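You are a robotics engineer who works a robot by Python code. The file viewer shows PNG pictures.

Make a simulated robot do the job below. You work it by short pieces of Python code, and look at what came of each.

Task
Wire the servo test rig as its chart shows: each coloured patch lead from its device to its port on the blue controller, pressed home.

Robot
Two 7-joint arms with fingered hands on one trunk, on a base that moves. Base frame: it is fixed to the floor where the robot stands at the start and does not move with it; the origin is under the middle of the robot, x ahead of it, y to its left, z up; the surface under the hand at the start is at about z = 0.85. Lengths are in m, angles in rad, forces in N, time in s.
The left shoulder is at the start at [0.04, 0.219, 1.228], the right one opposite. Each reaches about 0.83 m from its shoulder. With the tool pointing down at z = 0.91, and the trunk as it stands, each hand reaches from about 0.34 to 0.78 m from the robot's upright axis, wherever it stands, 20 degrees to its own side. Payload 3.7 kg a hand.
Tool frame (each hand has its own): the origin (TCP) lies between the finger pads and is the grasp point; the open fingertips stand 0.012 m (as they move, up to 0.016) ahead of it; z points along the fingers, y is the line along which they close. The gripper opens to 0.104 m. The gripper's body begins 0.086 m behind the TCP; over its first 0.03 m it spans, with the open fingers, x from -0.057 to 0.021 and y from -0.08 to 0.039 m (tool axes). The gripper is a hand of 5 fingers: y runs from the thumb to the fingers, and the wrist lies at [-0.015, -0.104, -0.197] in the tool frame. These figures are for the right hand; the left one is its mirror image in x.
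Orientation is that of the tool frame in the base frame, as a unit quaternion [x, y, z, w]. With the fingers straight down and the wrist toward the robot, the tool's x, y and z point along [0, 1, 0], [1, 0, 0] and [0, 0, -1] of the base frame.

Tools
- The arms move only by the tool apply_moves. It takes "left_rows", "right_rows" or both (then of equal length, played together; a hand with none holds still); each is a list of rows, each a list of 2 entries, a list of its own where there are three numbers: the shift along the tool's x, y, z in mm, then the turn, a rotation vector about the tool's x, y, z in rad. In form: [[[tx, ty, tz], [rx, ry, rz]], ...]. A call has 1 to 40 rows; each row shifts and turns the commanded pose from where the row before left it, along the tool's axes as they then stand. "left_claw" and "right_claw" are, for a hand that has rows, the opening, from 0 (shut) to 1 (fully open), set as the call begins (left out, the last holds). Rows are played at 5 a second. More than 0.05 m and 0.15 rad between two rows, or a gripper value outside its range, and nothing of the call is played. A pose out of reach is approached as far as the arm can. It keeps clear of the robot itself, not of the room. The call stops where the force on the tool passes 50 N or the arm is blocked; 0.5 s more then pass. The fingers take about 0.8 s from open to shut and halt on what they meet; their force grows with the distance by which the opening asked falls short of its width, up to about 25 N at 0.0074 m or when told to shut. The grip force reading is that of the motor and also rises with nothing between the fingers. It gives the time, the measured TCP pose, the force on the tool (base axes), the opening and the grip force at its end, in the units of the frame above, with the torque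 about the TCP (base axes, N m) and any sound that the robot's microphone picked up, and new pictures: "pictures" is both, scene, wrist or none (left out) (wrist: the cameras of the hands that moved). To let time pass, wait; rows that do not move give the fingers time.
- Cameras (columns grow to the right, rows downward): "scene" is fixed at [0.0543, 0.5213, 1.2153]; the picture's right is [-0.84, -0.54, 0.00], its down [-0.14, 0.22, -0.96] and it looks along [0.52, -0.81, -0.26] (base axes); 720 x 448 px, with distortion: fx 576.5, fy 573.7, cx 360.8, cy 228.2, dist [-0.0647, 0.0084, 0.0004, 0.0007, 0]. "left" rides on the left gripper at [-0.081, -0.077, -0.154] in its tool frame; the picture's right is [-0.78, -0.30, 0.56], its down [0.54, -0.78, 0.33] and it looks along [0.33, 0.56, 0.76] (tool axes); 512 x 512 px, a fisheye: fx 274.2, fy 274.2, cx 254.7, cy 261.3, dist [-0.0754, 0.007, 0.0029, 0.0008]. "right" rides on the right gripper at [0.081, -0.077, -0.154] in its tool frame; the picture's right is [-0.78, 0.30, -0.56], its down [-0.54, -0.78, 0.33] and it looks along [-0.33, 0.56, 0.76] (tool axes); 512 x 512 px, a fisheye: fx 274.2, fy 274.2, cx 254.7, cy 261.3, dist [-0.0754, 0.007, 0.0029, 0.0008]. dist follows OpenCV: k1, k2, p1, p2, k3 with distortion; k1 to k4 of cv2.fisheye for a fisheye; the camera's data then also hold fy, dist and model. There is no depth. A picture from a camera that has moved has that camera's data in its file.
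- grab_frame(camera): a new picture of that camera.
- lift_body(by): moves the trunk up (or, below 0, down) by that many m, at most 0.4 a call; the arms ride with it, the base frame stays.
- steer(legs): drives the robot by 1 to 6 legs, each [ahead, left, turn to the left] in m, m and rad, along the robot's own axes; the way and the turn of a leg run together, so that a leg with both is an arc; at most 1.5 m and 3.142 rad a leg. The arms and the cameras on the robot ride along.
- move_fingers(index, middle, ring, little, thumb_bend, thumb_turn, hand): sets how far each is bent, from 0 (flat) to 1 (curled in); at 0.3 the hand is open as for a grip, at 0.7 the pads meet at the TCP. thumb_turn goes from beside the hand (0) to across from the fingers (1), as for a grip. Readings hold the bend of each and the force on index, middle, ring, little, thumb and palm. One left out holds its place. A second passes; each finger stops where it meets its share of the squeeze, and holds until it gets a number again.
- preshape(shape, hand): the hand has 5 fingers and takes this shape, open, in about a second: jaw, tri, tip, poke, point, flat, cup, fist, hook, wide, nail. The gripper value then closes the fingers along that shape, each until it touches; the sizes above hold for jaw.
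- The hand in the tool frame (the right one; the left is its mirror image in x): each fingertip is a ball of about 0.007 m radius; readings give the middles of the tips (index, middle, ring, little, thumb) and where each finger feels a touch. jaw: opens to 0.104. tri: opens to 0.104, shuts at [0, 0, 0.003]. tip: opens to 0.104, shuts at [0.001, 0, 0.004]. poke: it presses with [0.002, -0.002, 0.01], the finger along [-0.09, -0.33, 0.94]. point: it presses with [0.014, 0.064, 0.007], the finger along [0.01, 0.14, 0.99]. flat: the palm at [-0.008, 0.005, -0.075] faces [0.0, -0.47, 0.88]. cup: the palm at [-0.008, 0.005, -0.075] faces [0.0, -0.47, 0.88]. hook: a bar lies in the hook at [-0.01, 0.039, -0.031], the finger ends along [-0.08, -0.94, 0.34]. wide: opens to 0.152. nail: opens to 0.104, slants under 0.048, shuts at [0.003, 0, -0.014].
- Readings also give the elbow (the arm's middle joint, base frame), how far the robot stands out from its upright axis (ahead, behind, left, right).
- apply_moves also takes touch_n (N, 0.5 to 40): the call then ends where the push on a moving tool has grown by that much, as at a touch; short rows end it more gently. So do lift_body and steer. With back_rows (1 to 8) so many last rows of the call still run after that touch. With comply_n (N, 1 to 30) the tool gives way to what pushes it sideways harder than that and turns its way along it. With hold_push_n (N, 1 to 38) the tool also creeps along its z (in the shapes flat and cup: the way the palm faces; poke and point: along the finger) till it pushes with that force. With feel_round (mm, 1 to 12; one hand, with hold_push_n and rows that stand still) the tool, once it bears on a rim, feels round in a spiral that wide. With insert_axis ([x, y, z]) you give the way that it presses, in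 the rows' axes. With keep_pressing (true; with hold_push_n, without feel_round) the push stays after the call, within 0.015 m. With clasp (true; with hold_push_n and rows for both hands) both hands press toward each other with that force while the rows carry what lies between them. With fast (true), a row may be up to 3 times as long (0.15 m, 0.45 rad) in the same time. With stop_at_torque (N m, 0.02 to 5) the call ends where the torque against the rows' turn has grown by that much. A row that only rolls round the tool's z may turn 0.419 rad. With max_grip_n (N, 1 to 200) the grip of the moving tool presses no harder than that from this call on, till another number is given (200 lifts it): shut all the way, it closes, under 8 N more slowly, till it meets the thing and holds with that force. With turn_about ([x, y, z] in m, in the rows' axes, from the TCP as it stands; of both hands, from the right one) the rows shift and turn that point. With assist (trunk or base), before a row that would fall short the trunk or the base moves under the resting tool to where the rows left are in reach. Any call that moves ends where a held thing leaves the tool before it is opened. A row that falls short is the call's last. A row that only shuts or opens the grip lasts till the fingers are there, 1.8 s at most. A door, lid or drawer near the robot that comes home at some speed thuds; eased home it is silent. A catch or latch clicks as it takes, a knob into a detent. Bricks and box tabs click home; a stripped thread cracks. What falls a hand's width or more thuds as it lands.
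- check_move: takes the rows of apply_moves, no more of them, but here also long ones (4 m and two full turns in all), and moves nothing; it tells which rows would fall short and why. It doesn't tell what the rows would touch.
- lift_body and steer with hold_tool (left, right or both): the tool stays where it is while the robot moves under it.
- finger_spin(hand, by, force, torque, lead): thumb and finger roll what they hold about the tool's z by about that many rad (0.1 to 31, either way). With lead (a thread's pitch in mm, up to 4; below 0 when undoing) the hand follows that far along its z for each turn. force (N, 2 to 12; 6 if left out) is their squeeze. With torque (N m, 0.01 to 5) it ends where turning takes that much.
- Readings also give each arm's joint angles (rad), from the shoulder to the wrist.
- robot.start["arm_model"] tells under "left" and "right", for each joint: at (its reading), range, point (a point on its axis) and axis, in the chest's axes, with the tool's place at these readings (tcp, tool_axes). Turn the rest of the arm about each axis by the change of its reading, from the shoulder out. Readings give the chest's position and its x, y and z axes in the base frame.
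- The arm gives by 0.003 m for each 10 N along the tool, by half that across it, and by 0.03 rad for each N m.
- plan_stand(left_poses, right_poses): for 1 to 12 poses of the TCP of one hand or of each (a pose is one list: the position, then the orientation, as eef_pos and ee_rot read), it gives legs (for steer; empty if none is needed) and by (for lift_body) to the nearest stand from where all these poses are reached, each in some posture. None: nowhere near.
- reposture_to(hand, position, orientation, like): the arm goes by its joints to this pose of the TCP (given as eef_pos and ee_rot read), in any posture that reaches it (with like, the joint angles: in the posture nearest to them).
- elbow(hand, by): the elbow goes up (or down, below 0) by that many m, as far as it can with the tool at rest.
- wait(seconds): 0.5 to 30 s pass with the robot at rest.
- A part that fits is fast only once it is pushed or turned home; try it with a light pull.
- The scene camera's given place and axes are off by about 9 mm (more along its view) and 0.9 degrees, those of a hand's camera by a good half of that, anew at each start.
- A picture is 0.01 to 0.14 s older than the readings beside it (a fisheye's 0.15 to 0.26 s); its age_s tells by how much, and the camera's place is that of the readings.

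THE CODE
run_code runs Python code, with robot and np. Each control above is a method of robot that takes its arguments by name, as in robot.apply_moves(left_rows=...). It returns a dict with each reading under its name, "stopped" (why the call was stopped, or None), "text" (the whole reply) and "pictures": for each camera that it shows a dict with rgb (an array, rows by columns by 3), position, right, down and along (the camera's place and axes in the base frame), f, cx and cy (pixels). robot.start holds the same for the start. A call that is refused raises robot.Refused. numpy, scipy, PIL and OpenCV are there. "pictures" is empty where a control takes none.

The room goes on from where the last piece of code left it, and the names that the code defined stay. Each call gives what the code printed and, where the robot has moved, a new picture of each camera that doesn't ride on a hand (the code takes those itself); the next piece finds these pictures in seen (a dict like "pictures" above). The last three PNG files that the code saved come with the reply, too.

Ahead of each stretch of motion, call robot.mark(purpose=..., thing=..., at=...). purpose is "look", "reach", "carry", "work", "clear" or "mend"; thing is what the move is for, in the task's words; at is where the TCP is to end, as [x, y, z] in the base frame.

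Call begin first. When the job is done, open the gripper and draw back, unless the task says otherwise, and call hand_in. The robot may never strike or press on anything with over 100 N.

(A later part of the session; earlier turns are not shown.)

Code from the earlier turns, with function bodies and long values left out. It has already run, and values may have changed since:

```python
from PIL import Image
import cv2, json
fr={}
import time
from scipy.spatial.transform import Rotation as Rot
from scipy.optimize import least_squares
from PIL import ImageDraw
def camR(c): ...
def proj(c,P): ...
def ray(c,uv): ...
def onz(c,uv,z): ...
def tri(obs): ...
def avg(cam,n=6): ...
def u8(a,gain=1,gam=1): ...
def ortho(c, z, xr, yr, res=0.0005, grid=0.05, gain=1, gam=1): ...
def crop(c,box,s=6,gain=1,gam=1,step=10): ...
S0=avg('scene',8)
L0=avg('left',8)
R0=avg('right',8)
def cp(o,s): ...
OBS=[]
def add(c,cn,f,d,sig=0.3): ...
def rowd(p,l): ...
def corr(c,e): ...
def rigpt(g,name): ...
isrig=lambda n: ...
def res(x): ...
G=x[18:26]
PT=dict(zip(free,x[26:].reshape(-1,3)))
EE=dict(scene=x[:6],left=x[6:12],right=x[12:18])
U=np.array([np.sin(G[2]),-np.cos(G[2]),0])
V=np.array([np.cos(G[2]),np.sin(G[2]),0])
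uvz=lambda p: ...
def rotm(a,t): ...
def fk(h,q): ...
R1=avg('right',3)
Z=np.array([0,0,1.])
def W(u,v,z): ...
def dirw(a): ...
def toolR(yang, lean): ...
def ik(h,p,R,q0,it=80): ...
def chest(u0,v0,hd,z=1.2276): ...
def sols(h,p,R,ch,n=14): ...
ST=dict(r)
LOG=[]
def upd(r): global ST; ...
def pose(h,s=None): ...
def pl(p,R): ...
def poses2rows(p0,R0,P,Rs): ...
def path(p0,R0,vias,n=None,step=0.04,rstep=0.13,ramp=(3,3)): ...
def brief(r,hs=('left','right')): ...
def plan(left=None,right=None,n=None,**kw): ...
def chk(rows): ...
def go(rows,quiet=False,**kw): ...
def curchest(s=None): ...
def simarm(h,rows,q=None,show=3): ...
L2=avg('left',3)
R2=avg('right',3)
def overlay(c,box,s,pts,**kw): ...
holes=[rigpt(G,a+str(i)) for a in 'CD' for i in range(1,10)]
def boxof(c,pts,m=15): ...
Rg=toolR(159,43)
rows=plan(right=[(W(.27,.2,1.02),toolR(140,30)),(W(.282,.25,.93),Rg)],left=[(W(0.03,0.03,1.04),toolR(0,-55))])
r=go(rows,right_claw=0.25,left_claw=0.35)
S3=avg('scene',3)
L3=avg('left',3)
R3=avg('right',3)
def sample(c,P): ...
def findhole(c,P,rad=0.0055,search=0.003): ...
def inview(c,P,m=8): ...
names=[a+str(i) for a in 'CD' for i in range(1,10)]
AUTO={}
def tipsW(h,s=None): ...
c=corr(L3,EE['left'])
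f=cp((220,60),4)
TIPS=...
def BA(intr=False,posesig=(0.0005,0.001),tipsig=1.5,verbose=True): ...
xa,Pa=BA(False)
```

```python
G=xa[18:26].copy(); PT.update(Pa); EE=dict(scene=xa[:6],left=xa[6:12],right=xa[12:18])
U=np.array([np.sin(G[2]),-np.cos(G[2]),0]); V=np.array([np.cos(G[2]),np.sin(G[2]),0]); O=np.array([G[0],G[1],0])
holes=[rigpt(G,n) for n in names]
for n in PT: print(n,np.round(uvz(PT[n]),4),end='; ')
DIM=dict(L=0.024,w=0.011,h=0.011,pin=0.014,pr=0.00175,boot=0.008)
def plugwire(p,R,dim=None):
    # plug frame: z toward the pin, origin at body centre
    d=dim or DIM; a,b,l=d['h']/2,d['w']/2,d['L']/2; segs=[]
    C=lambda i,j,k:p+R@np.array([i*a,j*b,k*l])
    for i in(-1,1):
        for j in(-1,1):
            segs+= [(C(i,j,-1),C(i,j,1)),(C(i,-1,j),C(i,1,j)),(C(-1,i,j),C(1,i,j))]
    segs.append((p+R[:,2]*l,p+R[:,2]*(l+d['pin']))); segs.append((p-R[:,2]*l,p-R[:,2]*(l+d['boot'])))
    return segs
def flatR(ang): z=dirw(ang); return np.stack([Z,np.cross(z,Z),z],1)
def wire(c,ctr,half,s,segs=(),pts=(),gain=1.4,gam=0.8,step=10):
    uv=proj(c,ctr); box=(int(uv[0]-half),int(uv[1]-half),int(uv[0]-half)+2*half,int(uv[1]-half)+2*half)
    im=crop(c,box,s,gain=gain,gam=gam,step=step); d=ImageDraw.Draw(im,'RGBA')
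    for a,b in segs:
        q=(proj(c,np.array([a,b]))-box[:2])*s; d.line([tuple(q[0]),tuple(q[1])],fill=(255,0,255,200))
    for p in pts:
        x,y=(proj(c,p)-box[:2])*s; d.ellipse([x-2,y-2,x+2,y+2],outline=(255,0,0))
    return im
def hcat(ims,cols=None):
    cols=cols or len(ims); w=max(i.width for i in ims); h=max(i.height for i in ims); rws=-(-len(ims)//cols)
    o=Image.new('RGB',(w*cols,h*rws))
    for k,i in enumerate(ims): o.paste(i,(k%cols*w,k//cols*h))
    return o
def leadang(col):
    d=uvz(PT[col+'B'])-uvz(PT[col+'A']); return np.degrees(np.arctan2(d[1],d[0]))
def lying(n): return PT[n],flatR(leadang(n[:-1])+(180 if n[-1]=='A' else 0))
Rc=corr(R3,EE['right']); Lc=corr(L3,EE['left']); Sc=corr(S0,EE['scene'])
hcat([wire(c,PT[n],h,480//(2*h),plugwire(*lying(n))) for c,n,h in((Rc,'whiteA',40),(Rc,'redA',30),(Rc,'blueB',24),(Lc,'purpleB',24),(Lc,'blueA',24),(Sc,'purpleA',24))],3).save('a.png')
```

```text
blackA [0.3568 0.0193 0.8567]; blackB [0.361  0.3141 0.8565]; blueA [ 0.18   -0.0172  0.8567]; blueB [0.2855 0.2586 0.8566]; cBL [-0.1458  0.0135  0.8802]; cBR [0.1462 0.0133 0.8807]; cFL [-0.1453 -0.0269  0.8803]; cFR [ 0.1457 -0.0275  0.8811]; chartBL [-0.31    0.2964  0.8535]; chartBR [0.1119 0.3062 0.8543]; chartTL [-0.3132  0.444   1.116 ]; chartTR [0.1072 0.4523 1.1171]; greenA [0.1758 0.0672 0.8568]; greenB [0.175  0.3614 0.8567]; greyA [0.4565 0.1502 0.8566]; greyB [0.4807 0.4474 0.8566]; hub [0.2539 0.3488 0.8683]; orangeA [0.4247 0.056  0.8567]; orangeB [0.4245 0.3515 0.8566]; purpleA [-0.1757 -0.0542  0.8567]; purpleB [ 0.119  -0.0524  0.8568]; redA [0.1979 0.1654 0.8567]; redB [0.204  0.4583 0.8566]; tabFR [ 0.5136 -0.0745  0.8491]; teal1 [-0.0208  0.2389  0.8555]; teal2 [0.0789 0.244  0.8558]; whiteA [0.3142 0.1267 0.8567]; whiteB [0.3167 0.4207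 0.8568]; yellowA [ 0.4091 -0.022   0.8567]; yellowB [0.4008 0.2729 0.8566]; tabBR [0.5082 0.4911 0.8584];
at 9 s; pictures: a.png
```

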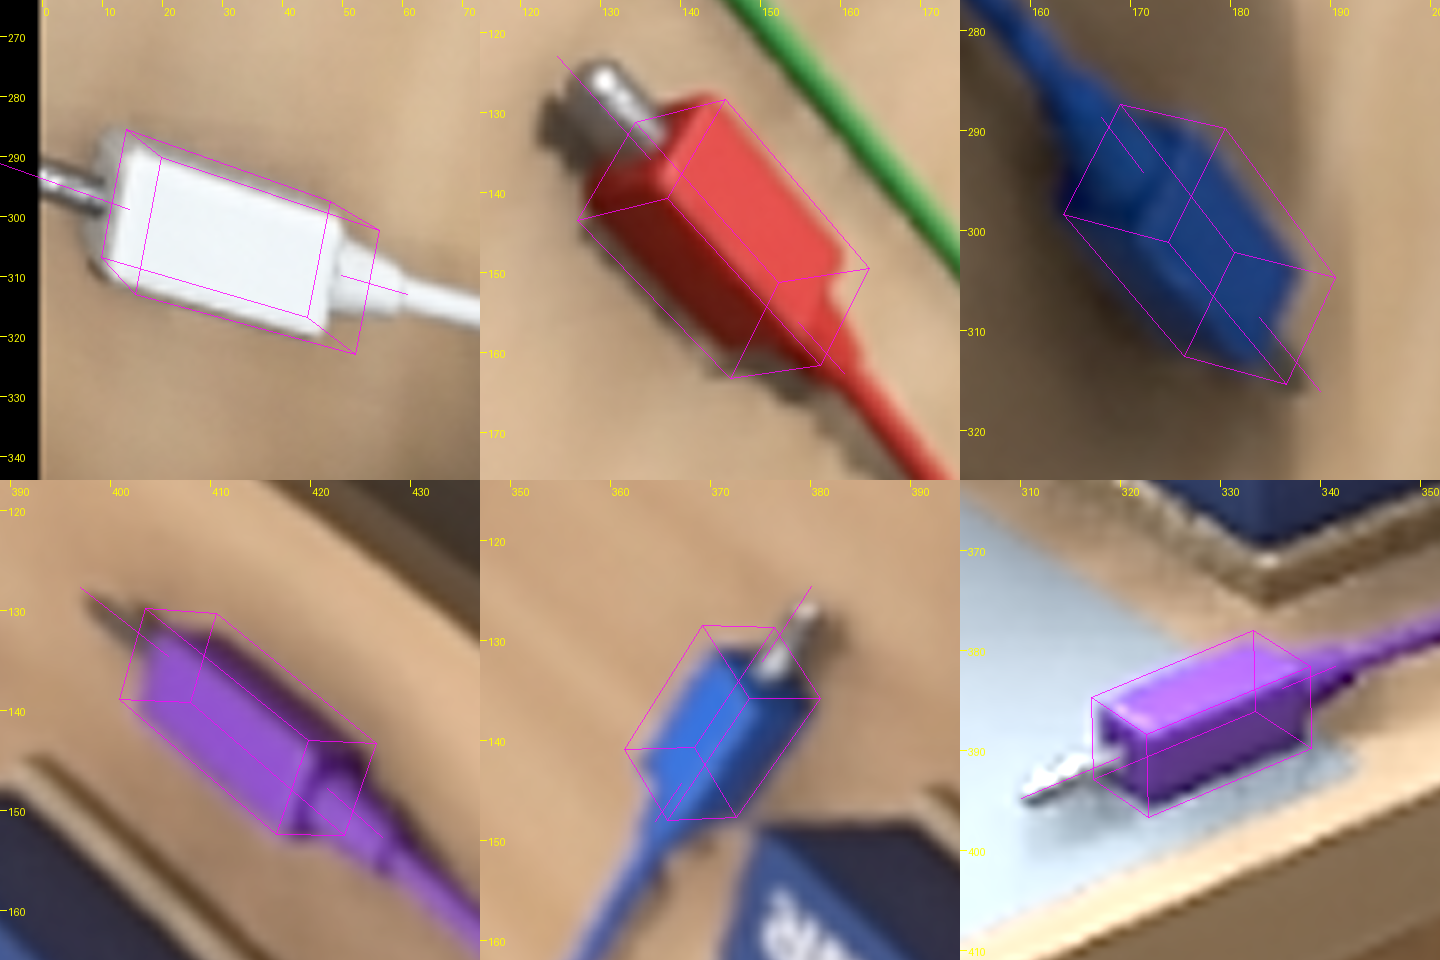

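```python
from scipy.optimize import minimize
from scipy.ndimage import gaussian_filter, map_coordinates
DIM=dict(L=0.022,w=0.010,h=0.010,pin=0.014,pr=0.00175,boot=0.009)
DIMR=dict(DIM,pin=0.010,pr=0.00275)
def hidden_box(P,e,hs):
    # P,e in plug frame: is the ray P->e blocked by the box?
    d=e-P; d=np.where(np.abs(d)<1e-9,1e-9,d)
    t1=(-hs-P)/d; t2=(hs-P)/d
    tn=np.minimum(t1,t2).max(1); tf=np.maximum(t1,t2).min(1)
    return (tf>np.maximum(tn,0.002))
def hidden_caps(P,e,caps):
    out=np.zeros(len(P),bool); d=e-P; dl=np.linalg.norm(d,axis=1); d=d/dl[:,None]
    for c,rad in caps:
        w=c-P; t=np.maximum((w*d).sum(1),0); out|=(np.linalg.norm(w-d*t[:,None],axis=1)<rad)&(t<dl)
    return out
def plug_samples(c,p,R,dim,caps=()):
    e=R.T@(c['position']-p); hs=np.array([dim['h'],dim['w'],dim['L']])/2; rho=0.001
    P=[];T=[];Wt=[]; I3=np.eye(3)
    for k in range(3):
        i,j=[a for a in range(3) if a!=k]
        for si in(-1,1):
            for sj in(-1,1):
                fi=si*e[i]>hs[i]; fj=sj*e[j]>hs[j]
                if not(fi or fj): continue
                b=I3[i]*si*(hs[i]-rho)+I3[j]*sj*(hs[j]-rho); dg=(I3[i]*si+I3[j]*sj)/2**.5
                if fi and fj: n=dg; w=0.35
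                else:
                    n=np.cross(I3[k],e-b); n/=np.linalg.norm(n); n*=np.sign(n@dg); w=1
                for t in np.arange(-hs[k]+0.0015,hs[k]-0.001,0.001): P.append(b+rho*n+I3[k]*t); T.append(I3[k]); Wt.append(w)
    nb=len(P)
    n=np.cross(I3[2],e); n/=np.linalg.norm(n); m=np.cross(e/np.linalg.norm(e),n); m*=np.sign(m[2])
    for s in(-1,1):
        for t in np.arange(0.0005,dim['pin']-dim['pr'],0.001): P.append(I3[2]*(hs[2]+t)+s*n*dim['pr']); T.append(I3[2]); Wt.append(1.2)
        for t in np.arange(0.0005,dim['boot']-0.001,0.001): P.append(-I3[2]*(hs[2]+t)+s*n*(0.0036-0.001*t/dim['boot'])); T.append(I3[2]); Wt.append(0.6)
    for a in np.linspace(-1,1,5):
        P.append(I3[2]*(hs[2]+dim['pin']-dim['pr'])+dim['pr']*(m*np.cos(a)+n*np.sin(a))); T.append(n*np.cos(a)-m*np.sin(a)); Wt.append(0.8)
    P=np.array(P);T=np.array(T);Wt=np.array(Wt)
    vis=np.ones(len(P),bool); vis[nb:]=~hidden_box(P[nb:],e,hs)
    if len(caps): vis&=~hidden_caps(p+P@R.T,c['position'],caps)
    return P[vis],T[vis],Wt[vis]
def grads(c,sig):
    key=('g',sig)
    if key not in c:
        im=np.sqrt(np.maximum(c['rgb'].astype(np.float32),0)+4)*16
        c[key]=[(gaussian_filter(im[...,k],sig,order=(0,1)),gaussian_filter(im[...,k],sig,order=(1,0))) for k in range(3)]
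    return c[key]
def edge_score(c,P,T,sig):
    uv=proj(c,P); t=proj(c,P+T*0.0005)-uv; tl=np.linalg.norm(t,axis=1); t/=tl[:,None]+1e-9
    s=0
    for gx,gy in grads(c,sig):
        co=[uv[:,1],uv[:,0]]
        s=s+(-t[:,1]*map_coordinates(gx,co,order=3,prefilter=False)+t[:,0]*map_coordinates(gy,co,order=3,prefilter=False))**2
    return np.log1p(np.sqrt(s)*sig/4)*np.minimum(tl*2,1.3)
def fitplug(cams,p,R,sig6,dim=DIM,caps=(),starts=6,seed=0):
    # sig6: prior sigmas in the plug frame (x,y,z,rx,ry,rz)
    sig6=np.array(sig6,float); fr=sig6>0; sc=np.array([.001]*3+[.06]*3); rs=np.random.RandomState(seed)
    def ps(x):
        e=np.zeros(6); e[fr]=x*sc[fr]; return p+R@e[:3],R@Rot.from_rotvec(e[3:]).as_matrix(),e
    best=None
    for k in range(starts):
        x=np.zeros(fr.sum()) if k==0 else rs.randn(fr.sum())*sig6[fr]/sc[fr]*0.8
        for sg in(1.6,0.7):
            pp,RR,_=ps(x); S=[plug_samples(c,pp,RR,dim,caps) for c in cams]
            def cost(x):
                pp,RR,e=ps(x)
                return -sum((edge_score(c,pp+s[0]@RR.T,s[1]@RR.T,sg)*s[2]).sum() for c,s in zip(cams,S) if len(s[0]))+((e[fr]/sig6[fr])**2).sum()*1.0
            o=minimize(cost,x,method='BFGS',options=dict(eps=0.02,maxiter=25,gtol=0.05)); x=o.x
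        if best is None or o.fun<best[0]: best=(o.fun,x)
    pp,RR,e=ps(best[1]); return pp,RR,e,best[0]
def showfit(cams,p,R,dim=DIM,caps=(),size=480,fov=0.028,pts=(),gain=1.5,gam=0.75):
    ims=[]
    for c in cams:
        half=int(max(14,c['f']*fov/np.linalg.norm(p-c['position']))); s=max(1,round(size/(2*half))); half=size//(2*s)
        S=plug_samples(c,p,R,dim,caps); ctr=p+R[:,2]*0.004
        im=wire(c,ctr,half,s,pts=pts,gain=gain,gam=gam); uv=proj(c,ctr); b=np.array([int(uv[0]-half),int(uv[1]-half)]); d=ImageDraw.Draw(im)
        if len(S[0]):
            for x,y in (proj(c,p+S[0]@R.T)-b)*s: d.rectangle([x-1,y-1,x,y],fill=(255,0,255))
        ims.append(im)
    return ims
t=time.time(); ims=[]
for n,cams in(('blueB',[Rc]),('whiteA',[Rc]),('redA',[Rc]),('purpleB',[Lc]),('blueA',[Lc]),('purpleA',[Sc])):
    p,R=lying(n); p=p.copy(); p[2]=0.8562; dim=DIMR if n[:3]=='red' else DIM
    pp,RR,e,s=fitplug(cams,p,R,[0,.001,.002,.04,0,0],dim,starts=3); print(n,e,s,uvz(pp)); ims+=showfit(cams,pp,RR,dim)
    if n=='blueB': PB,RB=pp,RR
print(time.time()-t); hcat(ims,3).save('a.png')
```

```text
blueB [ 0.      0.0011 -0.003  -0.0172  0.      0.    ] -122.92412153284887 [0.2854 0.2554 0.8562]
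whiteA [ 0.     -0.0001  0.0022 -0.01    0.      0.    ] -202.5799526432944 [0.3143 0.1245 0.8562]
redA [ 0.      0.0007  0.002  -0.0324  0.      0.    ] -179.46704282159388 [0.1972 0.1634 0.8562]
purpleB [ 0.     -0.0008 -0.0007 -0.0206  0.      0.    ] -141.95973590861198 [ 0.1183 -0.0517  0.8562]
blueA [ 0.      0.001  -0.0007  0.0184  0.      0.    ] -125.25993218677178 [ 0.1793 -0.0162  0.8562]
purpleA [ 0.     -0.0004  0.0007  0.0087  0.      0.    ] -150.83705922850814 [-0.1764 -0.0546  0.8562]
3.3885116577148438
at 9 s; pictures: a.png
```

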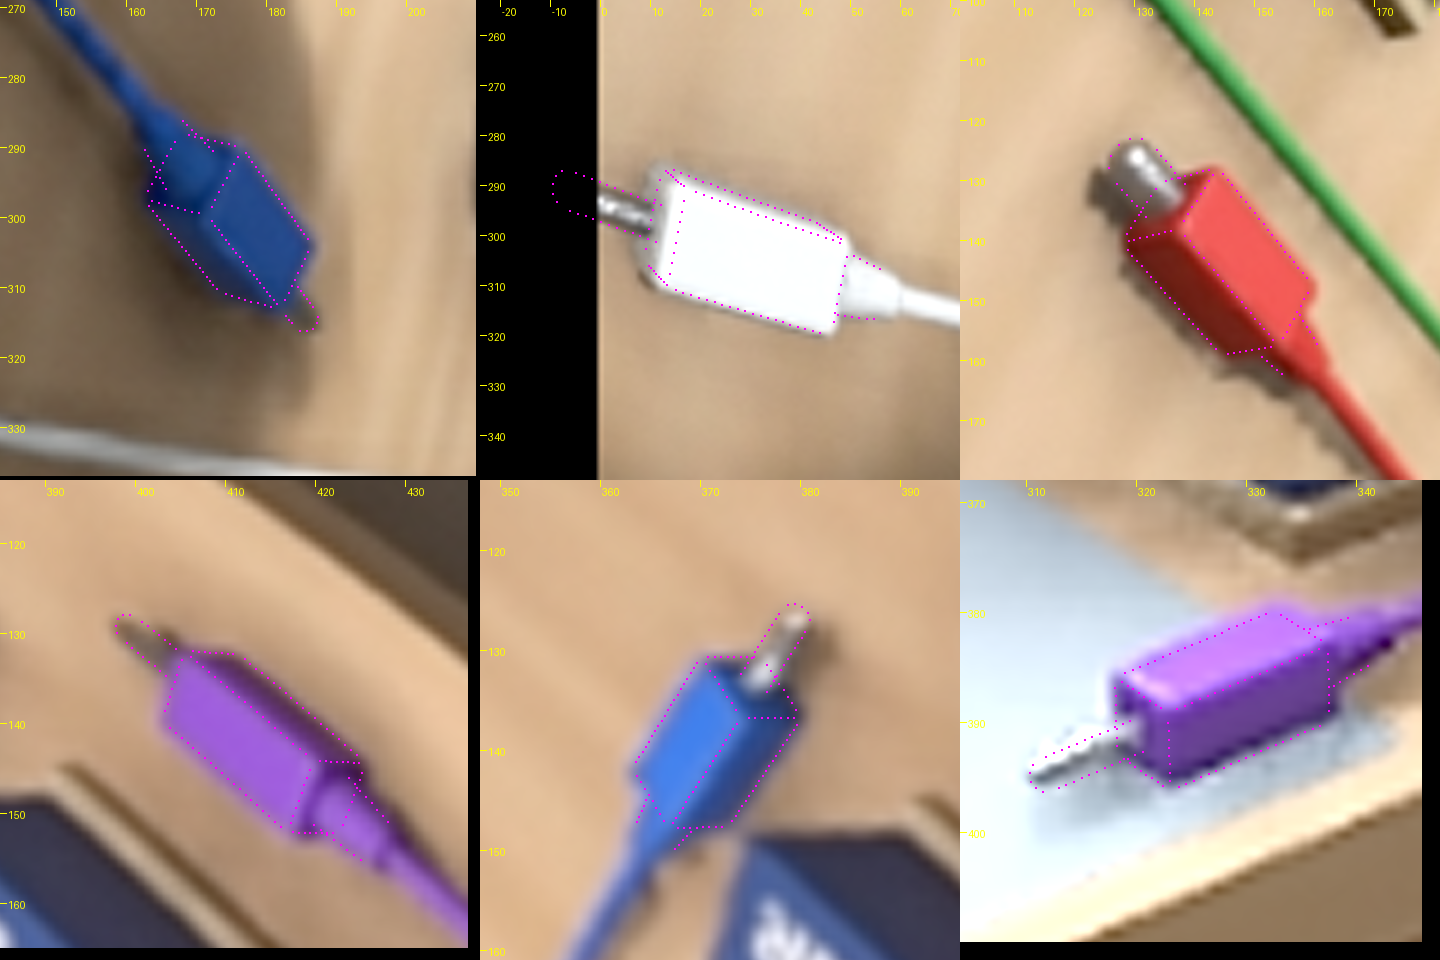

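```python
def cam(h,n=2): return corr(avg(h,n),EE[h])
def pinch(h,s=None):
    t=np.array((s or ST)[h+'_fingertips']); return (t[0]+t[4])/2
def tcp_for(h,pt,R,off=None): return pt-R@(pinch(h) if off is None else off)
def down(h,mm,step=2.0,vec=None):
    p,R=pose(h); n=int(np.ceil(abs(mm)/step)); v=R.T@(-Z if vec is None else vec)*mm/n
    return {h+'_rows':[[list(map(float,v)),[0,0,0]]]*n}
ang=np.degrees(np.arctan2(RB[:,2]@V,RB[:,2]@U)); print(ang)
Rg=toolR(ang+90,47)
gp=PB-RB[:,2]*0.001; gp[2]=0.858
robot.mark(purpose='reach',thing='blue patch lead',at=list(map(float,tcp_for('right',gp,Rg))))
r=go(plan(right=[(tcp_for('right',gp+Z*0.012,Rg),Rg)],step=0.025))
print('pinch',uvz(tipsW('right')[[0,4]].mean(0)),'target',uvz(gp))
Rc=cam('right'); Lc=cam('left')
def fcaps(h,s=None):
    s=s or ST; p,R=pose(h,s); t=np.array(s[h+'_fingertips']); out=[]
    for k in np.linspace(0,1,6):
        out.append((p+R@(t[0]+k*np.array([0,0.014,-0.030])),0.0072+0.001*k)); out.append((p+R@(t[4]+k*np.array([0,-0.016,-0.030])),0.0078+0.001*k))
    return out
pp,RR,e,s=fitplug([Rc],PB,RB,[0,.001,.002,.03,0,0],caps=fcaps('right'),starts=3); print(e,uvz(pp))
hcat(showfit([Rc,Lc],pp,RR,caps=fcaps('right'),pts=tipsW('right')[[0,4]],size=640,fov=0.04)).save('a.png')
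crop(Lc,(180,100,380,300),4,gain=1.4,gam=0.8,step=20).save('b.png')
```

```text
68.08492702827803
t 10.4 stopped: None
  > right joints allow a turn about the tool's z of: [1.571, -3.665]
  right uvz [0.2833 0.2541 0.8701] F [-0.6  0.2 -0.3] T [-0.    0.01  0.  ] open 0.0258 grip 0.1 ff [0.1, 0.1, 0.0, 0.0, 0.1, 0.1] 
     q [0.084, 1.286, -0.469, 1.539, 1.365, -0.199, -1.162] elbow [ 0.413 -0.17   1.133] tips [0.0001, 0.0196, 0.0043] [0.0001, -0.0214, 0.0029]
pinch [0.2851 0.2561 0.8676] target [0.285  0.2545 0.858 ]
[ 0.     -0.0008 -0.0019 -0.0118  0.      0.    ] [0.2839 0.2539 0.8562]
at 10 s; pictures: scene, a.png, b.png
```

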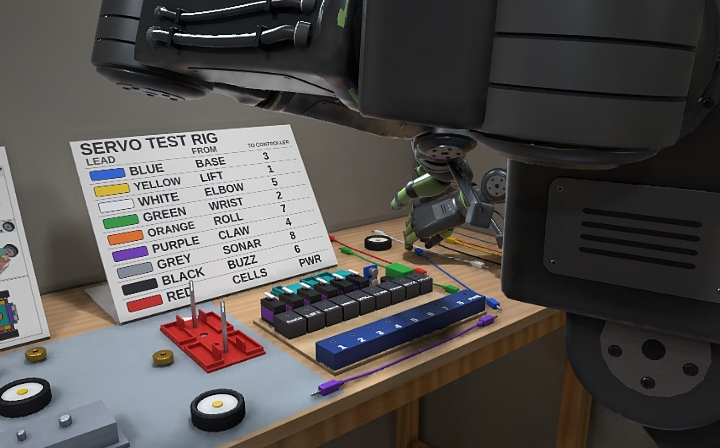

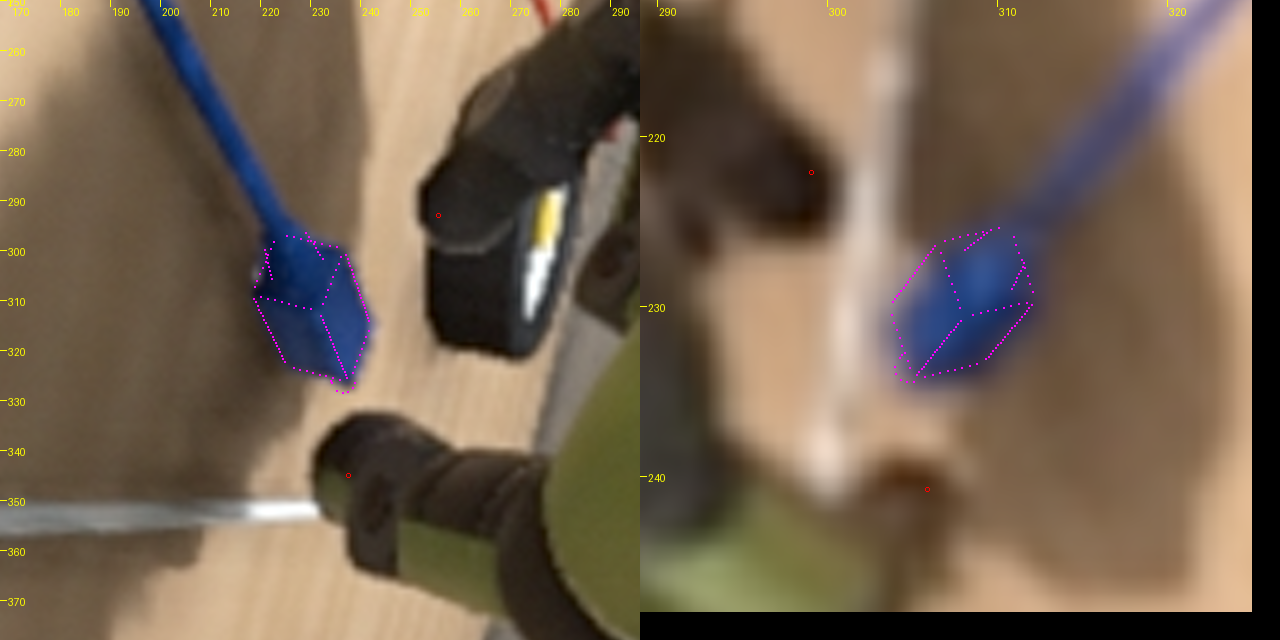

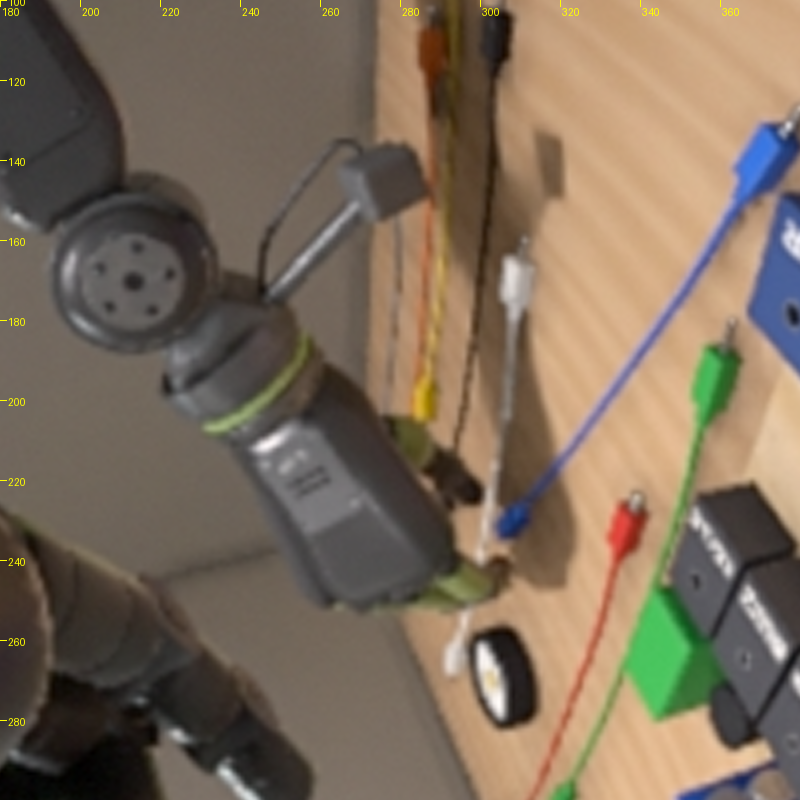

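```python
print(robot.grab_frame(camera='right').keys())
def cR(c): return Rot.from_matrix(camR(c)).as_matrix()
MOUNT={}
for h,cs in(('left',[(L0,robot.start),(L2,LOG[0])]),('right',[(R0,robot.start),(R2,LOG[0])])):
    for c,s in cs:
        p,R=pose(h,s); print(h,R.T@(c['position']-p),Rot.from_matrix(R.T@cR(c)).as_rotvec())
    c,s=cs[0]; p,R=pose(h,s); MOUNT[h]=(R.T@(c['position']-p),R.T@cR(c))
def toolfromcam(h,c):
    R=cR(c)@MOUNT[h][1].T; return c['position']-R@MOUNT[h][0],R
for h,c in(('left',L3),('right',R3)):
    p,R=toolfromcam(h,c); print(h,uvz(p),uvz(pose(h,LOG[2])[0]))
R4=avg('right',2); p,R=toolfromcam('right',R4); print(uvz(p),uvz(pose('right')[0]),Rot.from_matrix(R.T@Rg).as_rotvec())
TIPS2=[]
for t,k in zip(TIPS,(0,4,0,4)):
    p,R=toolfromcam(t[1],t[0]); TIPS2.append((t[0],t[1],p+R@np.array(LOG[2][t[1]+'_fingertips'][k]),t[3]))
TIPS=TIPS2
xa,Pa=BA(False,tipsig=1.0)
```

```text
dict_keys(['stopped', 'text', 'taken', 'pictures'])
left [-0.0821 -0.076  -0.154 ] [-0.6716 -0.6719 -2.5075]
left [-0.08   -0.0772 -0.1535] [-0.6727 -0.6712 -2.5038]
right [ 0.0814 -0.0776 -0.155 ] [-0.6746  0.6718  2.5066]
right [ 0.0814 -0.0771 -0.1542] [-0.6754  0.669   2.5085]
left [0.0302 0.0232 1.0392] [0.0306 0.0226 1.0401]
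right [0.2842 0.2389 0.9299] [0.2832 0.2385 0.9322]
[0.2827 0.2543 0.8708] [0.2833 0.2541 0.8701] [-0.006   0.0015 -0.0022]
cost 61.38786831624416
[[-0.006   0.0006 -0.004   0.0015 -0.0191 -0.0006]
 [-0.001  -0.0068  0.0054  0.0039 -0.008   0.0019]
 [ 0.      0.      0.01    0.0028 -0.0005 -0.0034]]
[ 0.4296 -0.1349 -0.2896  0.0321  0.1083  0.8804  0.8802 -0.0001] -16.590960028550935 [ 0.  0.  0. -0.  0.  0.]
[[-0.      0.     -0.      0.     -0.     -0.    ]
 [ 0.0002  0.0004  0.0002 -0.0011  0.0002  0.0004]
 [ 0.0001  0.      0.0001 -0.0003  0.0002  0.    ]
 [ 0.0002 -0.0003  0.0001  0.0005  0.0003 -0.0001]
 [-0.0003 -0.0003 -0.0013  0.0008 -0.0017  0.0003]
 [ 0.0004  0.0002  0.0011 -0.0002  0.0013 -0.0004]
 [-0.0001 -0.0012 -0.0003  0.0008 -0.0003 -0.0003]]
[(44, np.float64(0.22)), (41, np.float64(0.23)), (44, np.float64(0.21)), (17, np.float64(0.08)), (13, np.float64(0.1)), (16, np.float64(0.53)), array([-0.7, -0.1]), array([0.1, 0.3]), (35, np.float64(0.38)), array([0.1, 0.9]), array([-2.4,  0.3])]
at 10 s; pictures: none, as the robot has not moved
```

```python
for a,b in((R0,R1),(R0,fr['right']),(L3,avg('left',1))):
    print(a['position'],b['position'],Rot.from_matrix(cR(a).T@cR(b)).as_rotvec())
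r=upd(robot.wait(seconds=0.5)); brief(r)
for h in('left','right'):
    c=avg(h,1); p,R=pose(h); print(h,c['position'],R.T@(c['position']-p),Rot.from_matrix(R.T@cR(c)).as_rotvec())
print(R4['position'])
```

```text
[ 0.2086 -0.3197  1.3096] [ 0.2087 -0.3193  1.3095] [-0.0004 -0.0013  0.0004]
[ 0.2086 -0.3197  1.3096] [ 0.2086 -0.3197  1.3096] [0. 0. 0.]
[ 0.2988 -0.0482  1.0604] [ 0.2988 -0.0484  1.0605] [-0.0002  0.      0.0003]
t 10.9 stopped: None
  > left_mean force: [-0.14, 0.18, 0.04]
  > right_mean force: [-0.08, -0.08, 0.2]
  left uvz [0.0307 0.0227 1.0401] F [ 0.1 -0.3 -0.8] T [ 0.02  0.03 -0.02] open 0.038 grip 0.0 ff [0.1, 0.0, 0.0, 0.0, 0.1, 0.0] 
     q [1.644, -0.021, -1.836, 2.051, 0.333, -0.979, 0.421] elbow [-0.355 -0.093  1.244] tips [0.0, 0.0248, 0.0039] [0.0, -0.0259, 0.0027]
  right uvz [0.2831 0.254  0.8702] F [ 0.8 -0.5  0.1] T [-0.01 -0.    0.04] open 0.0258 grip 0.0 ff [0.0, 0.0, 0.0, 0.0, 0.2, 0.1] 
     q [0.084, 1.286, -0.469, 1.539, 1.365, -0.201, -1.161] elbow [ 0.413 -0.17   1.133] tips [0.0001, 0.0196, 0.0043] [0.0001, -0.0214, 0.0029]
left [ 0.2988 -0.0484  1.0604] [-0.0823 -0.0765 -0.1531] [-0.6695 -0.6712 -2.5048]
right [ 0.413  -0.4327  0.917 ] [ 0.0808 -0.0767 -0.1556] [-0.6732  0.6706  2.5073]
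[ 0.413  -0.4329  0.9169]
at 11 s; pictures: scene
```

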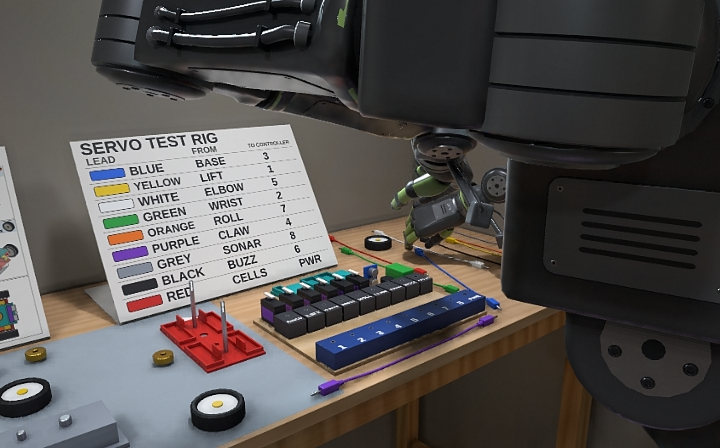

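```python
MOUNT=dict(left=(np.array([-0.0813,-0.0768,-0.1542]),Rot.from_rotvec([-0.673,-0.671,-2.5065]).as_matrix()),right=(np.array([0.0813,-0.0768,-0.1542]),Rot.from_rotvec([-0.673,0.671,2.5065]).as_matrix()))
TIPS=[(t[0],t[1],(lambda pR:pR[0]+pR[1]@np.array(LOG[2][t[1]+'_fingertips'][k]))(toolfromcam(t[1],t[0])),t[3]) for t,k in zip(TIPS,(0,4,0,4))]
xa,Pa=BA(False,tipsig=1.0)
def setcal(x,P):
    global G,EE,U,V,O,holes
    G=x[18:26].copy(); PT.update(P); EE=dict(scene=x[:6],left=x[6:12],right=x[12:18])
    U=np.array([np.sin(G[2]),-np.cos(G[2]),0]); V=np.array([np.cos(G[2]),np.sin(G[2]),0]); O=np.array([G[0],G[1],0]); holes=[rigpt(G,n) for n in names]
setcal(xa,Pa)
def look(h,n=2):
    c0=avg(h,n); c=corr(c0,EE[h]); c['raw']=c0
    if h!='scene':
        p,R=toolfromcam(h,c0); c['tool']=(p,R); ST[h+'_eef_pos']=list(p); ST[h+'_ee_rot']=list(Rot.from_matrix(R).as_quat())
    return c
Rc=look('right'); print(uvz(PT['blueB']))
p0=PT['blueB'].copy(); 
pp,RR,e,s=fitplug([Rc],p0,RB,[0.001,.002,.002,.03,0,0],caps=fcaps('right'),starts=4); print(e,uvz(pp))
print('pinch',uvz(tipsW('right')[[0,4]].mean(0)))
hcat(showfit([Rc],pp,RR,caps=fcaps('right'),pts=tipsW('right')[[0,4]],size=640,fov=0.04)).save('a.png')
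```

```text
cost 59.81994795259947
[[-0.0059  0.0009 -0.0035  0.0015 -0.0193 -0.0004]
 [-0.0006 -0.0076  0.0059  0.0036 -0.0078  0.0021]
 [ 0.0001  0.0007  0.0107  0.0035 -0.0002 -0.0031]]
[ 0.43   -0.1354 -0.2896  0.0321  0.1083  0.8799  0.8798 -0.0001] -16.59426942292004 [-0.  0.  0. -0.  0.  0.]
[[-0.      0.     -0.      0.     -0.     -0.    ]
 [ 0.0001  0.0005  0.0001 -0.0012  0.0002  0.0003]
 [ 0.0001 -0.0001  0.0001 -0.0002  0.0002  0.0001]
 [ 0.0002 -0.0002  0.0001  0.0003  0.0003 -0.0001]
 [-0.0003 -0.0004 -0.0013  0.0009 -0.0016  0.0004]
 [ 0.0001  0.0002  0.0009 -0.0003  0.0009 -0.0005]
 [-0.0002 -0.0006 -0.0002  0.0008 -0.0005 -0.0002]]
[(44, np.float64(0.22)), (41, np.float64(0.23)), (44, np.float64(0.21)), (17, np.float64(0.08)), (13, np.float64(0.1)), (16, np.float64(0.53)), array([-0.3, -0.1]), array([0.3, 0.8]), (35, np.float64(0.39)), array([0.4, 0.5]), array([-1.9, -0.1])]
[0.2854 0.2589 0.8552]
[ 0.0008 -0.001  -0.0019 -0.0134  0.      0.    ] [0.2838 0.2575 0.856 ]
pinch [0.2838 0.2555 0.869 ]
at 11 s; pictures: a.png
```

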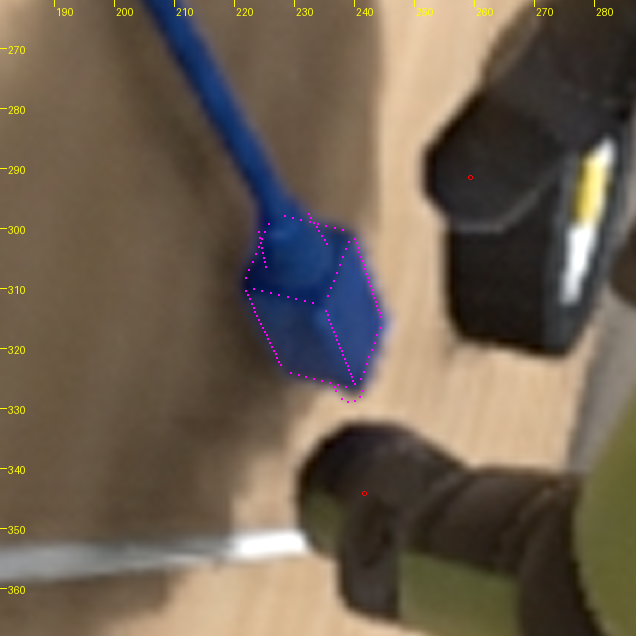

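```python
def look(h,n=2,settle=0.8):
    time.sleep(settle)
    c0=avg(h,n); c=corr(c0,EE[h]); c['raw']=c0
    if h!='scene':
        p,R=toolfromcam(h,c0); c['tool']=(p,R); ST[h+'_eef_pos']=list(p); ST[h+'_ee_rot']=list(Rot.from_matrix(R).as_quat())
    return c
r=go(down('right',15,1.5),touch_n=2.0)
Rc=look('right'); print('tips',[uvz(t) for t in tipsW('right')[[0,4]]])
pp,RR,e,s=fitplug([Rc],pp,RR,[0.001,.002,.002,.03,0,0],caps=fcaps('right'),starts=4); print(e,uvz(pp))
hcat(showfit([Rc],pp,RR,caps=fcaps('right'),pts=tipsW('right')[[0,4]],size=640,fov=0.04)).save('a.png')
```

```text
t 13.4 stopped: stopped in row 10 (right hand): the force on the tool changed by as much as was asked; the commanded pose now lies on the row's line, as far along as the tool got
  > right_touch: [[0.0026, 0.0211, 0.012], -, -, -, [0.0032, -0.0247, 0.0115]]
  > right joints allow a turn about the tool's z of: [1.571, -3.84]
  > stopped in row 10 (right hand): the force on the tool changed by as much as was asked; the commanded pose now lies on the row's line, as far along as the tool got
  right uvz [0.2832 0.2536 0.862 ] F [0.5 0.1 0.9] T [ 0.01 -0.02 -0.05] open 0.026 grip 0.1 ff [0.4, 0.1, 0.0, 0.1, 0.3, 0.0] 
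     q [0.096, 1.265, -0.49, 1.511, 1.415, -0.187, -1.229] elbow [ 0.412 -0.171  1.125] tips [0.0001, 0.0196, 0.0043] [0.0001, -0.0214, 0.0029]
tips [array([0.2671, 0.2632, 0.8568]), array([0.3047, 0.247 , 0.8578])]
[-0.0006  0.0017 -0.0016 -0.0023  0.      0.    ] [0.2848 0.2554 0.8554]
at 13 s; pictures: scene, a.png
```

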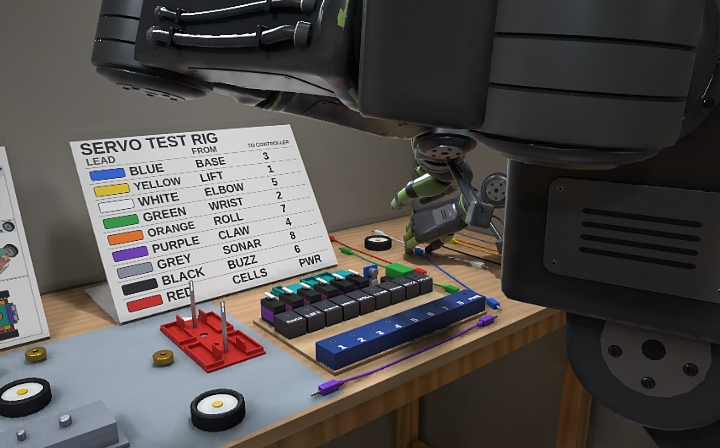

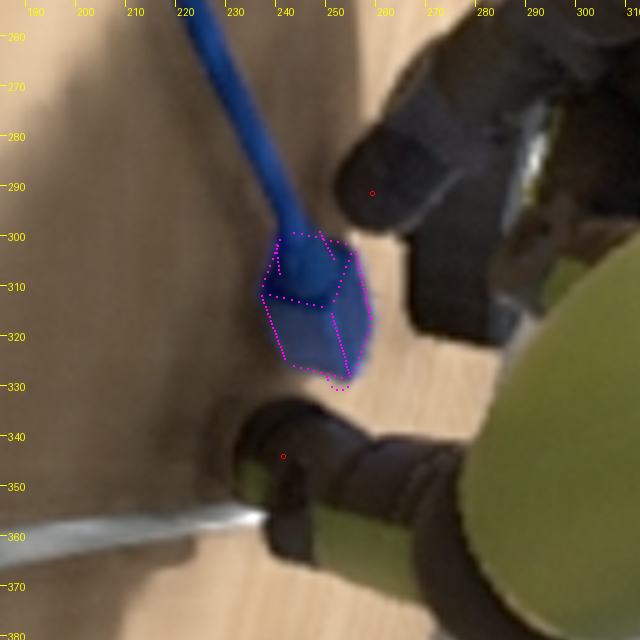

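```python
still=lambda h,n=1:{h+'_rows':[[[0,0,0],[0,0,0]]]*n}
r=go(still('right',1),right_claw=0.0,max_grip_n=20)
Rc=look('right'); print('tips',[uvz(t) for t in tipsW('right')[[0,4]]])
pp,RR,e,s=fitplug([Rc],pp,RR,[0.001,.002,.002,.03,0.03,0.05],caps=fcaps('right'),starts=4); print(e,uvz(pp))
p,R=pose('right'); print('in tool',R.T@(pp-p),R.T@RR)
hcat(showfit([Rc],pp,RR,caps=fcaps('right'),pts=tipsW('right')[[0,4]],size=640,fov=0.03)).save('a.png')
```

```text
t 14.1 stopped: None
  > left_mean force: [-0.08, -0.08, 0.12]
  > right_mean force: [0.24, -0.25, 0.49]
  > right_touch: [[0.003, 0.0154, 0.0128], -, -, -, -]
  > right joints allow a turn about the tool's z of: [1.571, -3.84]
  right uvz [0.2826 0.2546 0.8617] F [-0.   1.1  0.5] T [-0.02  0.05  0.01] open 0.0109 grip 0.0 ff [0.8, 0.0, 0.0, 0.0, 0.2, 0.1] 
     q [0.094, 1.264, -0.487, 1.515, 1.396, -0.188, -1.211] elbow [ 0.412 -0.171  1.125] tips [0.0, 0.0134, 0.0039] [0.0009, -0.0142, 0.0032]
tips [array([0.2717, 0.2616, 0.8583]), array([0.2969, 0.2502, 0.8581])]
[ 0.0011 -0.0003 -0.0002 -0.0437  0.0126  0.0096] [0.2844 0.2553 0.8564]
in tool [ 0.0021 -0.0007  0.0044] [[-0.7249  0.0455 -0.6874]
 [-0.0084 -0.9983 -0.0571]
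 [-0.6888 -0.0356  0.7241]]
at 14 s; pictures: scene, a.png
```

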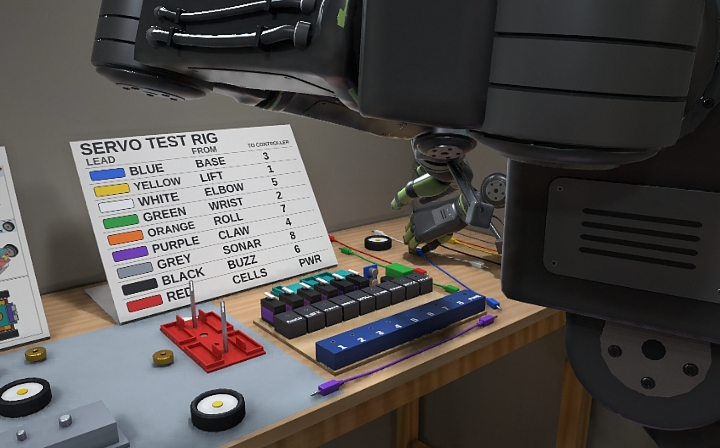

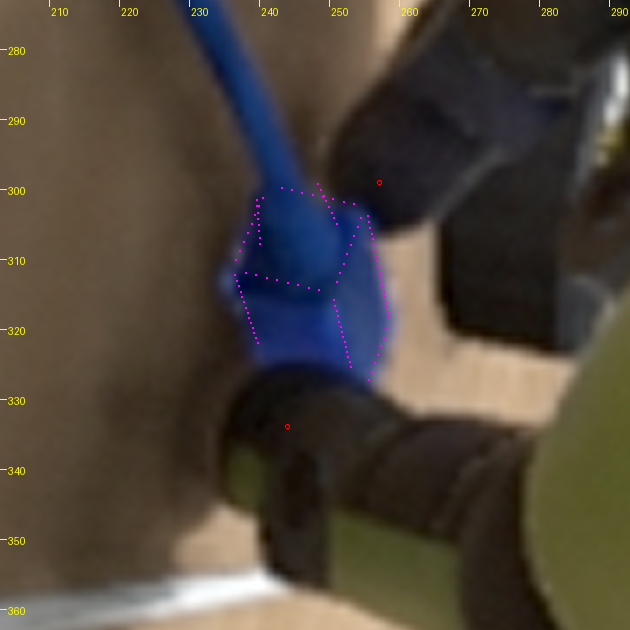

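```python
r=go(still('right',3),right_claw=0.0)
Rc=look('right'); print('tips',[uvz(t) for t in tipsW('right')[[0,4]]],r['right_bend'])
pp,RR,e,s=fitplug([Rc],pp,RR,[0.001,.002,.002,.03,0.03,0.05],caps=fcaps('right'),starts=4); print(e,uvz(pp))
p,R=pose('right'); print('in tool',R.T@(pp-p),R.T@RR)
hcat(showfit([Rc],pp,RR,caps=fcaps('right'),pts=tipsW('right')[[0,4]],size=640,fov=0.03)).save('a.png')
```

```text
t 15.2 stopped: None
  > left_mean force: [0.1, -0.04, 0.01]
  > right_mean force: [-0.08, -0.1, 1.51]
  > right_touch: [[0.001, 0.0064, 0.0048], -, -, -, [-0.0002, -0.0062, 0.0034]]
  > right joints allow a turn about the tool's z of: [1.571, -3.84]
  right uvz [0.2828 0.2545 0.8619] F [ 0.7 -0.4  1.9] T [ 0.03 -0.02  0.01] open 0.0062 grip 9.1 ff [10.1, 0.0, 0.0, 0.0, 8.6, 0.1] 
     q [0.094, 1.264, -0.487, 1.515, 1.396, -0.188, -1.213] elbow [ 0.412 -0.171  1.125] tips [0.0006, 0.0089, 0.0042] [0.0003, -0.0103, 0.0029]
tips [array([0.2762, 0.2595, 0.8577]), array([0.2937, 0.2516, 0.8588])] [0.67, 0.97, 0.99, 1.0, 0.67, 1.0]
[ 0.0001  0.0003 -0.0007 -0.0236  0.0065  0.0198] [0.2844 0.2545 0.8565]
in tool [ 0.0025 -0.0005  0.0039] [[-0.7193  0.0766 -0.6905]
 [-0.0286 -0.9963 -0.0807]
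 [-0.6941 -0.0383  0.7188]]
at 15 s; pictures: scene, a.png
```

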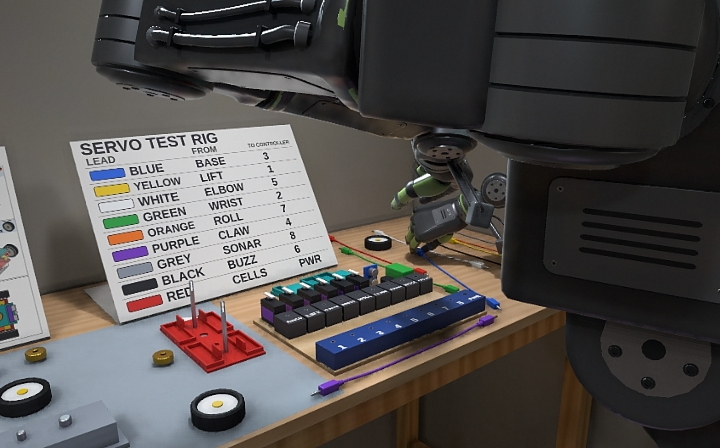

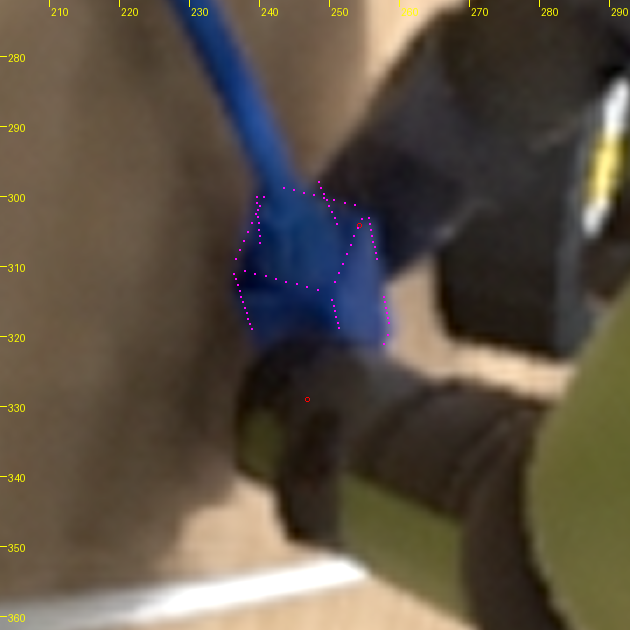

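```python
p,R=pose('right'); u0=uvz(p)
vi=[(p+Z*0.035-dirw(68)*0.003,R),(W(0.262,0.215,1.02),toolR(163,47)),(W(0.245,0.185,1.16),toolR(172,47)),(W(0.20,0.17,1.27),toolR(180,47)),(W(0.14,0.16,1.31),toolR(180,47))]
rows=plan(right=vi,step=0.025,ramp=(3,5)); chk(rows); simarm('right',rows['right_rows'])
```

```text
{'right_rows': 25} every row is in reach
right fingertips at the last pose, as now bent (base frame): [[0.549, -0.307, 1.306], [0.511, -0.308, 1.353], [0.514, -0.313, 1.37], [0.519, -0.316, 1.382], [0.543, -0.326, 1.308]]
    0 True [ 0.1   1.27 -0.49  1.51  1.45 -0.19 -1.25] elbow [ 0.411 -0.167  1.129] tcp [0.283 0.253 0.867]
    3 True [ 0.03  1.43 -0.42  1.65  1.32 -0.2  -0.99] elbow [ 0.425 -0.171  1.175] tcp [0.28  0.246 0.92 ]
    6 True [-0.06  1.76 -0.43  1.83  1.36 -0.05 -0.76] elbow [ 0.425 -0.169  1.279] tcp [0.268 0.225 0.988]
    9 True [-0.19  2.23 -0.53  1.92  1.33  0.32 -0.42] elbow [ 0.361 -0.156  1.409] tcp [0.258 0.206 1.057]
    12 True [-0.15  2.51 -0.64  1.94  1.17  0.56 -0.11] elbow [ 0.304 -0.173  1.473] tcp [0.25  0.191 1.127]
    15 True [ 0.04  2.54 -0.59  1.89  0.71  0.61  0.34] elbow [ 0.311 -0.22   1.483] tcp [0.236 0.18  1.197]
    18 True [ 0.16  2.53 -0.46  1.83  0.39  0.7   0.71] elbow [ 0.318 -0.247  1.483] tcp [0.206 0.172 1.262]
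    21 True [ 0.2   2.54 -0.28  1.84  0.2   0.66  1.01] elbow [ 0.318 -0.257  1.484] tcp [0.162 0.163 1.3  ]
    24 True [ 0.2   2.54 -0.21  1.86  0.13  0.63  1.12] elbow [ 0.316 -0.257  1.485] tcp [0.14 0.16 1.31]
at 15 s; pictures: scene
```

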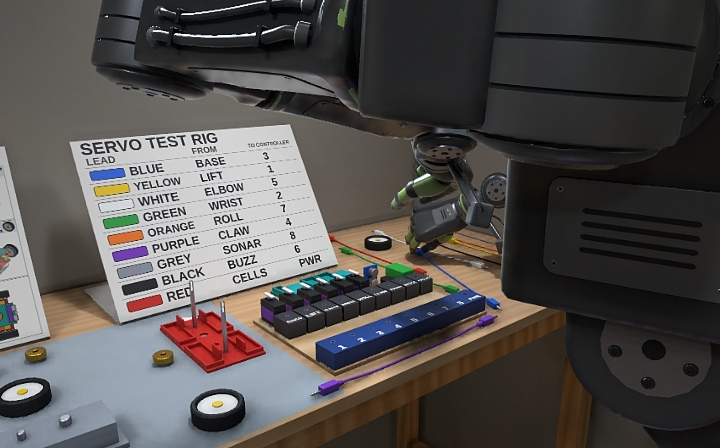

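```python
robot.mark(purpose='carry',thing='blue patch lead',at=list(map(float,W(0.14,0.16,1.31))))
r=go(rows)
fs=[robot.grab_frame(camera='left')['pictures']['left'] for i in range(4)]
Lc=look('left',1); Rc=look('right',1,0)
hcat([crop(c,(0,0,512,512),1,gain=1.4,gam=0.8,step=0) for c in fs],4).save('a.png')
hcat([crop(c,(0,0,512,512),2,gain=1.4,gam=0.8,step=20) for c in (Lc,Rc)]).save('b.png')
```

```text
t 21.3 stopped: None
  > right_touch: [[0.0009, 0.0054, 0.0037], -, -, -, [0.0002, -0.0059, 0.0026]]
  > right joints allow a turn about the tool's z of: [3.142, -6.109]
  right uvz [0.1397 0.1594 1.3105] F [ 0.8 -0.3  0.4] T [ 0.01 -0.02  0.01] open 0.0062 grip 8.7 ff [8.4, 0.0, 0.0, 0.0, 8.3, 0.0] 
     q [0.195, 2.555, -0.213, 1.859, 0.169, 0.637, 1.098] elbow [ 0.313 -0.26   1.488] tips [0.0006, 0.0089, 0.0042] [0.0003, -0.0103, 0.0029]
at 23 s; pictures: scene
```

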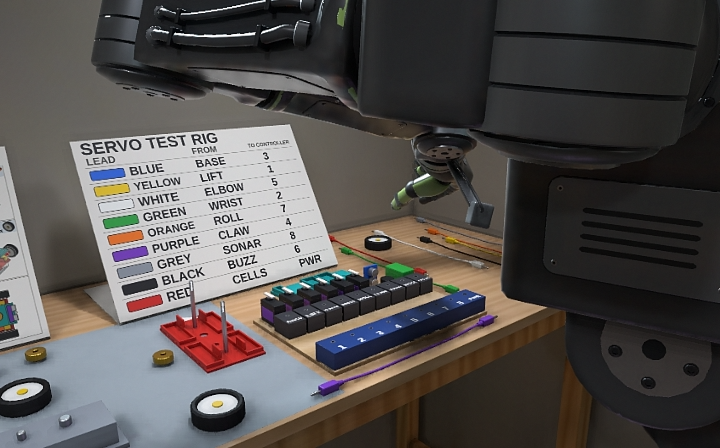

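```python
Lc=look('left',1); Rc=look('right',1,0)
hcat([crop(c,(0,0,512,512),1,gain=1.4,gam=0.8,step=0) for c in fs],2).save('a.png')
crop(Lc,(0,0,512,512),2,gain=1.4,gam=0.8,step=20).save('b.png')
crop(Rc,(0,0,512,512),2,gain=1.4,gam=0.8,step=20).save('c.png')
```

```text
at 23 s; pictures: a.png, b.png, c.png
```

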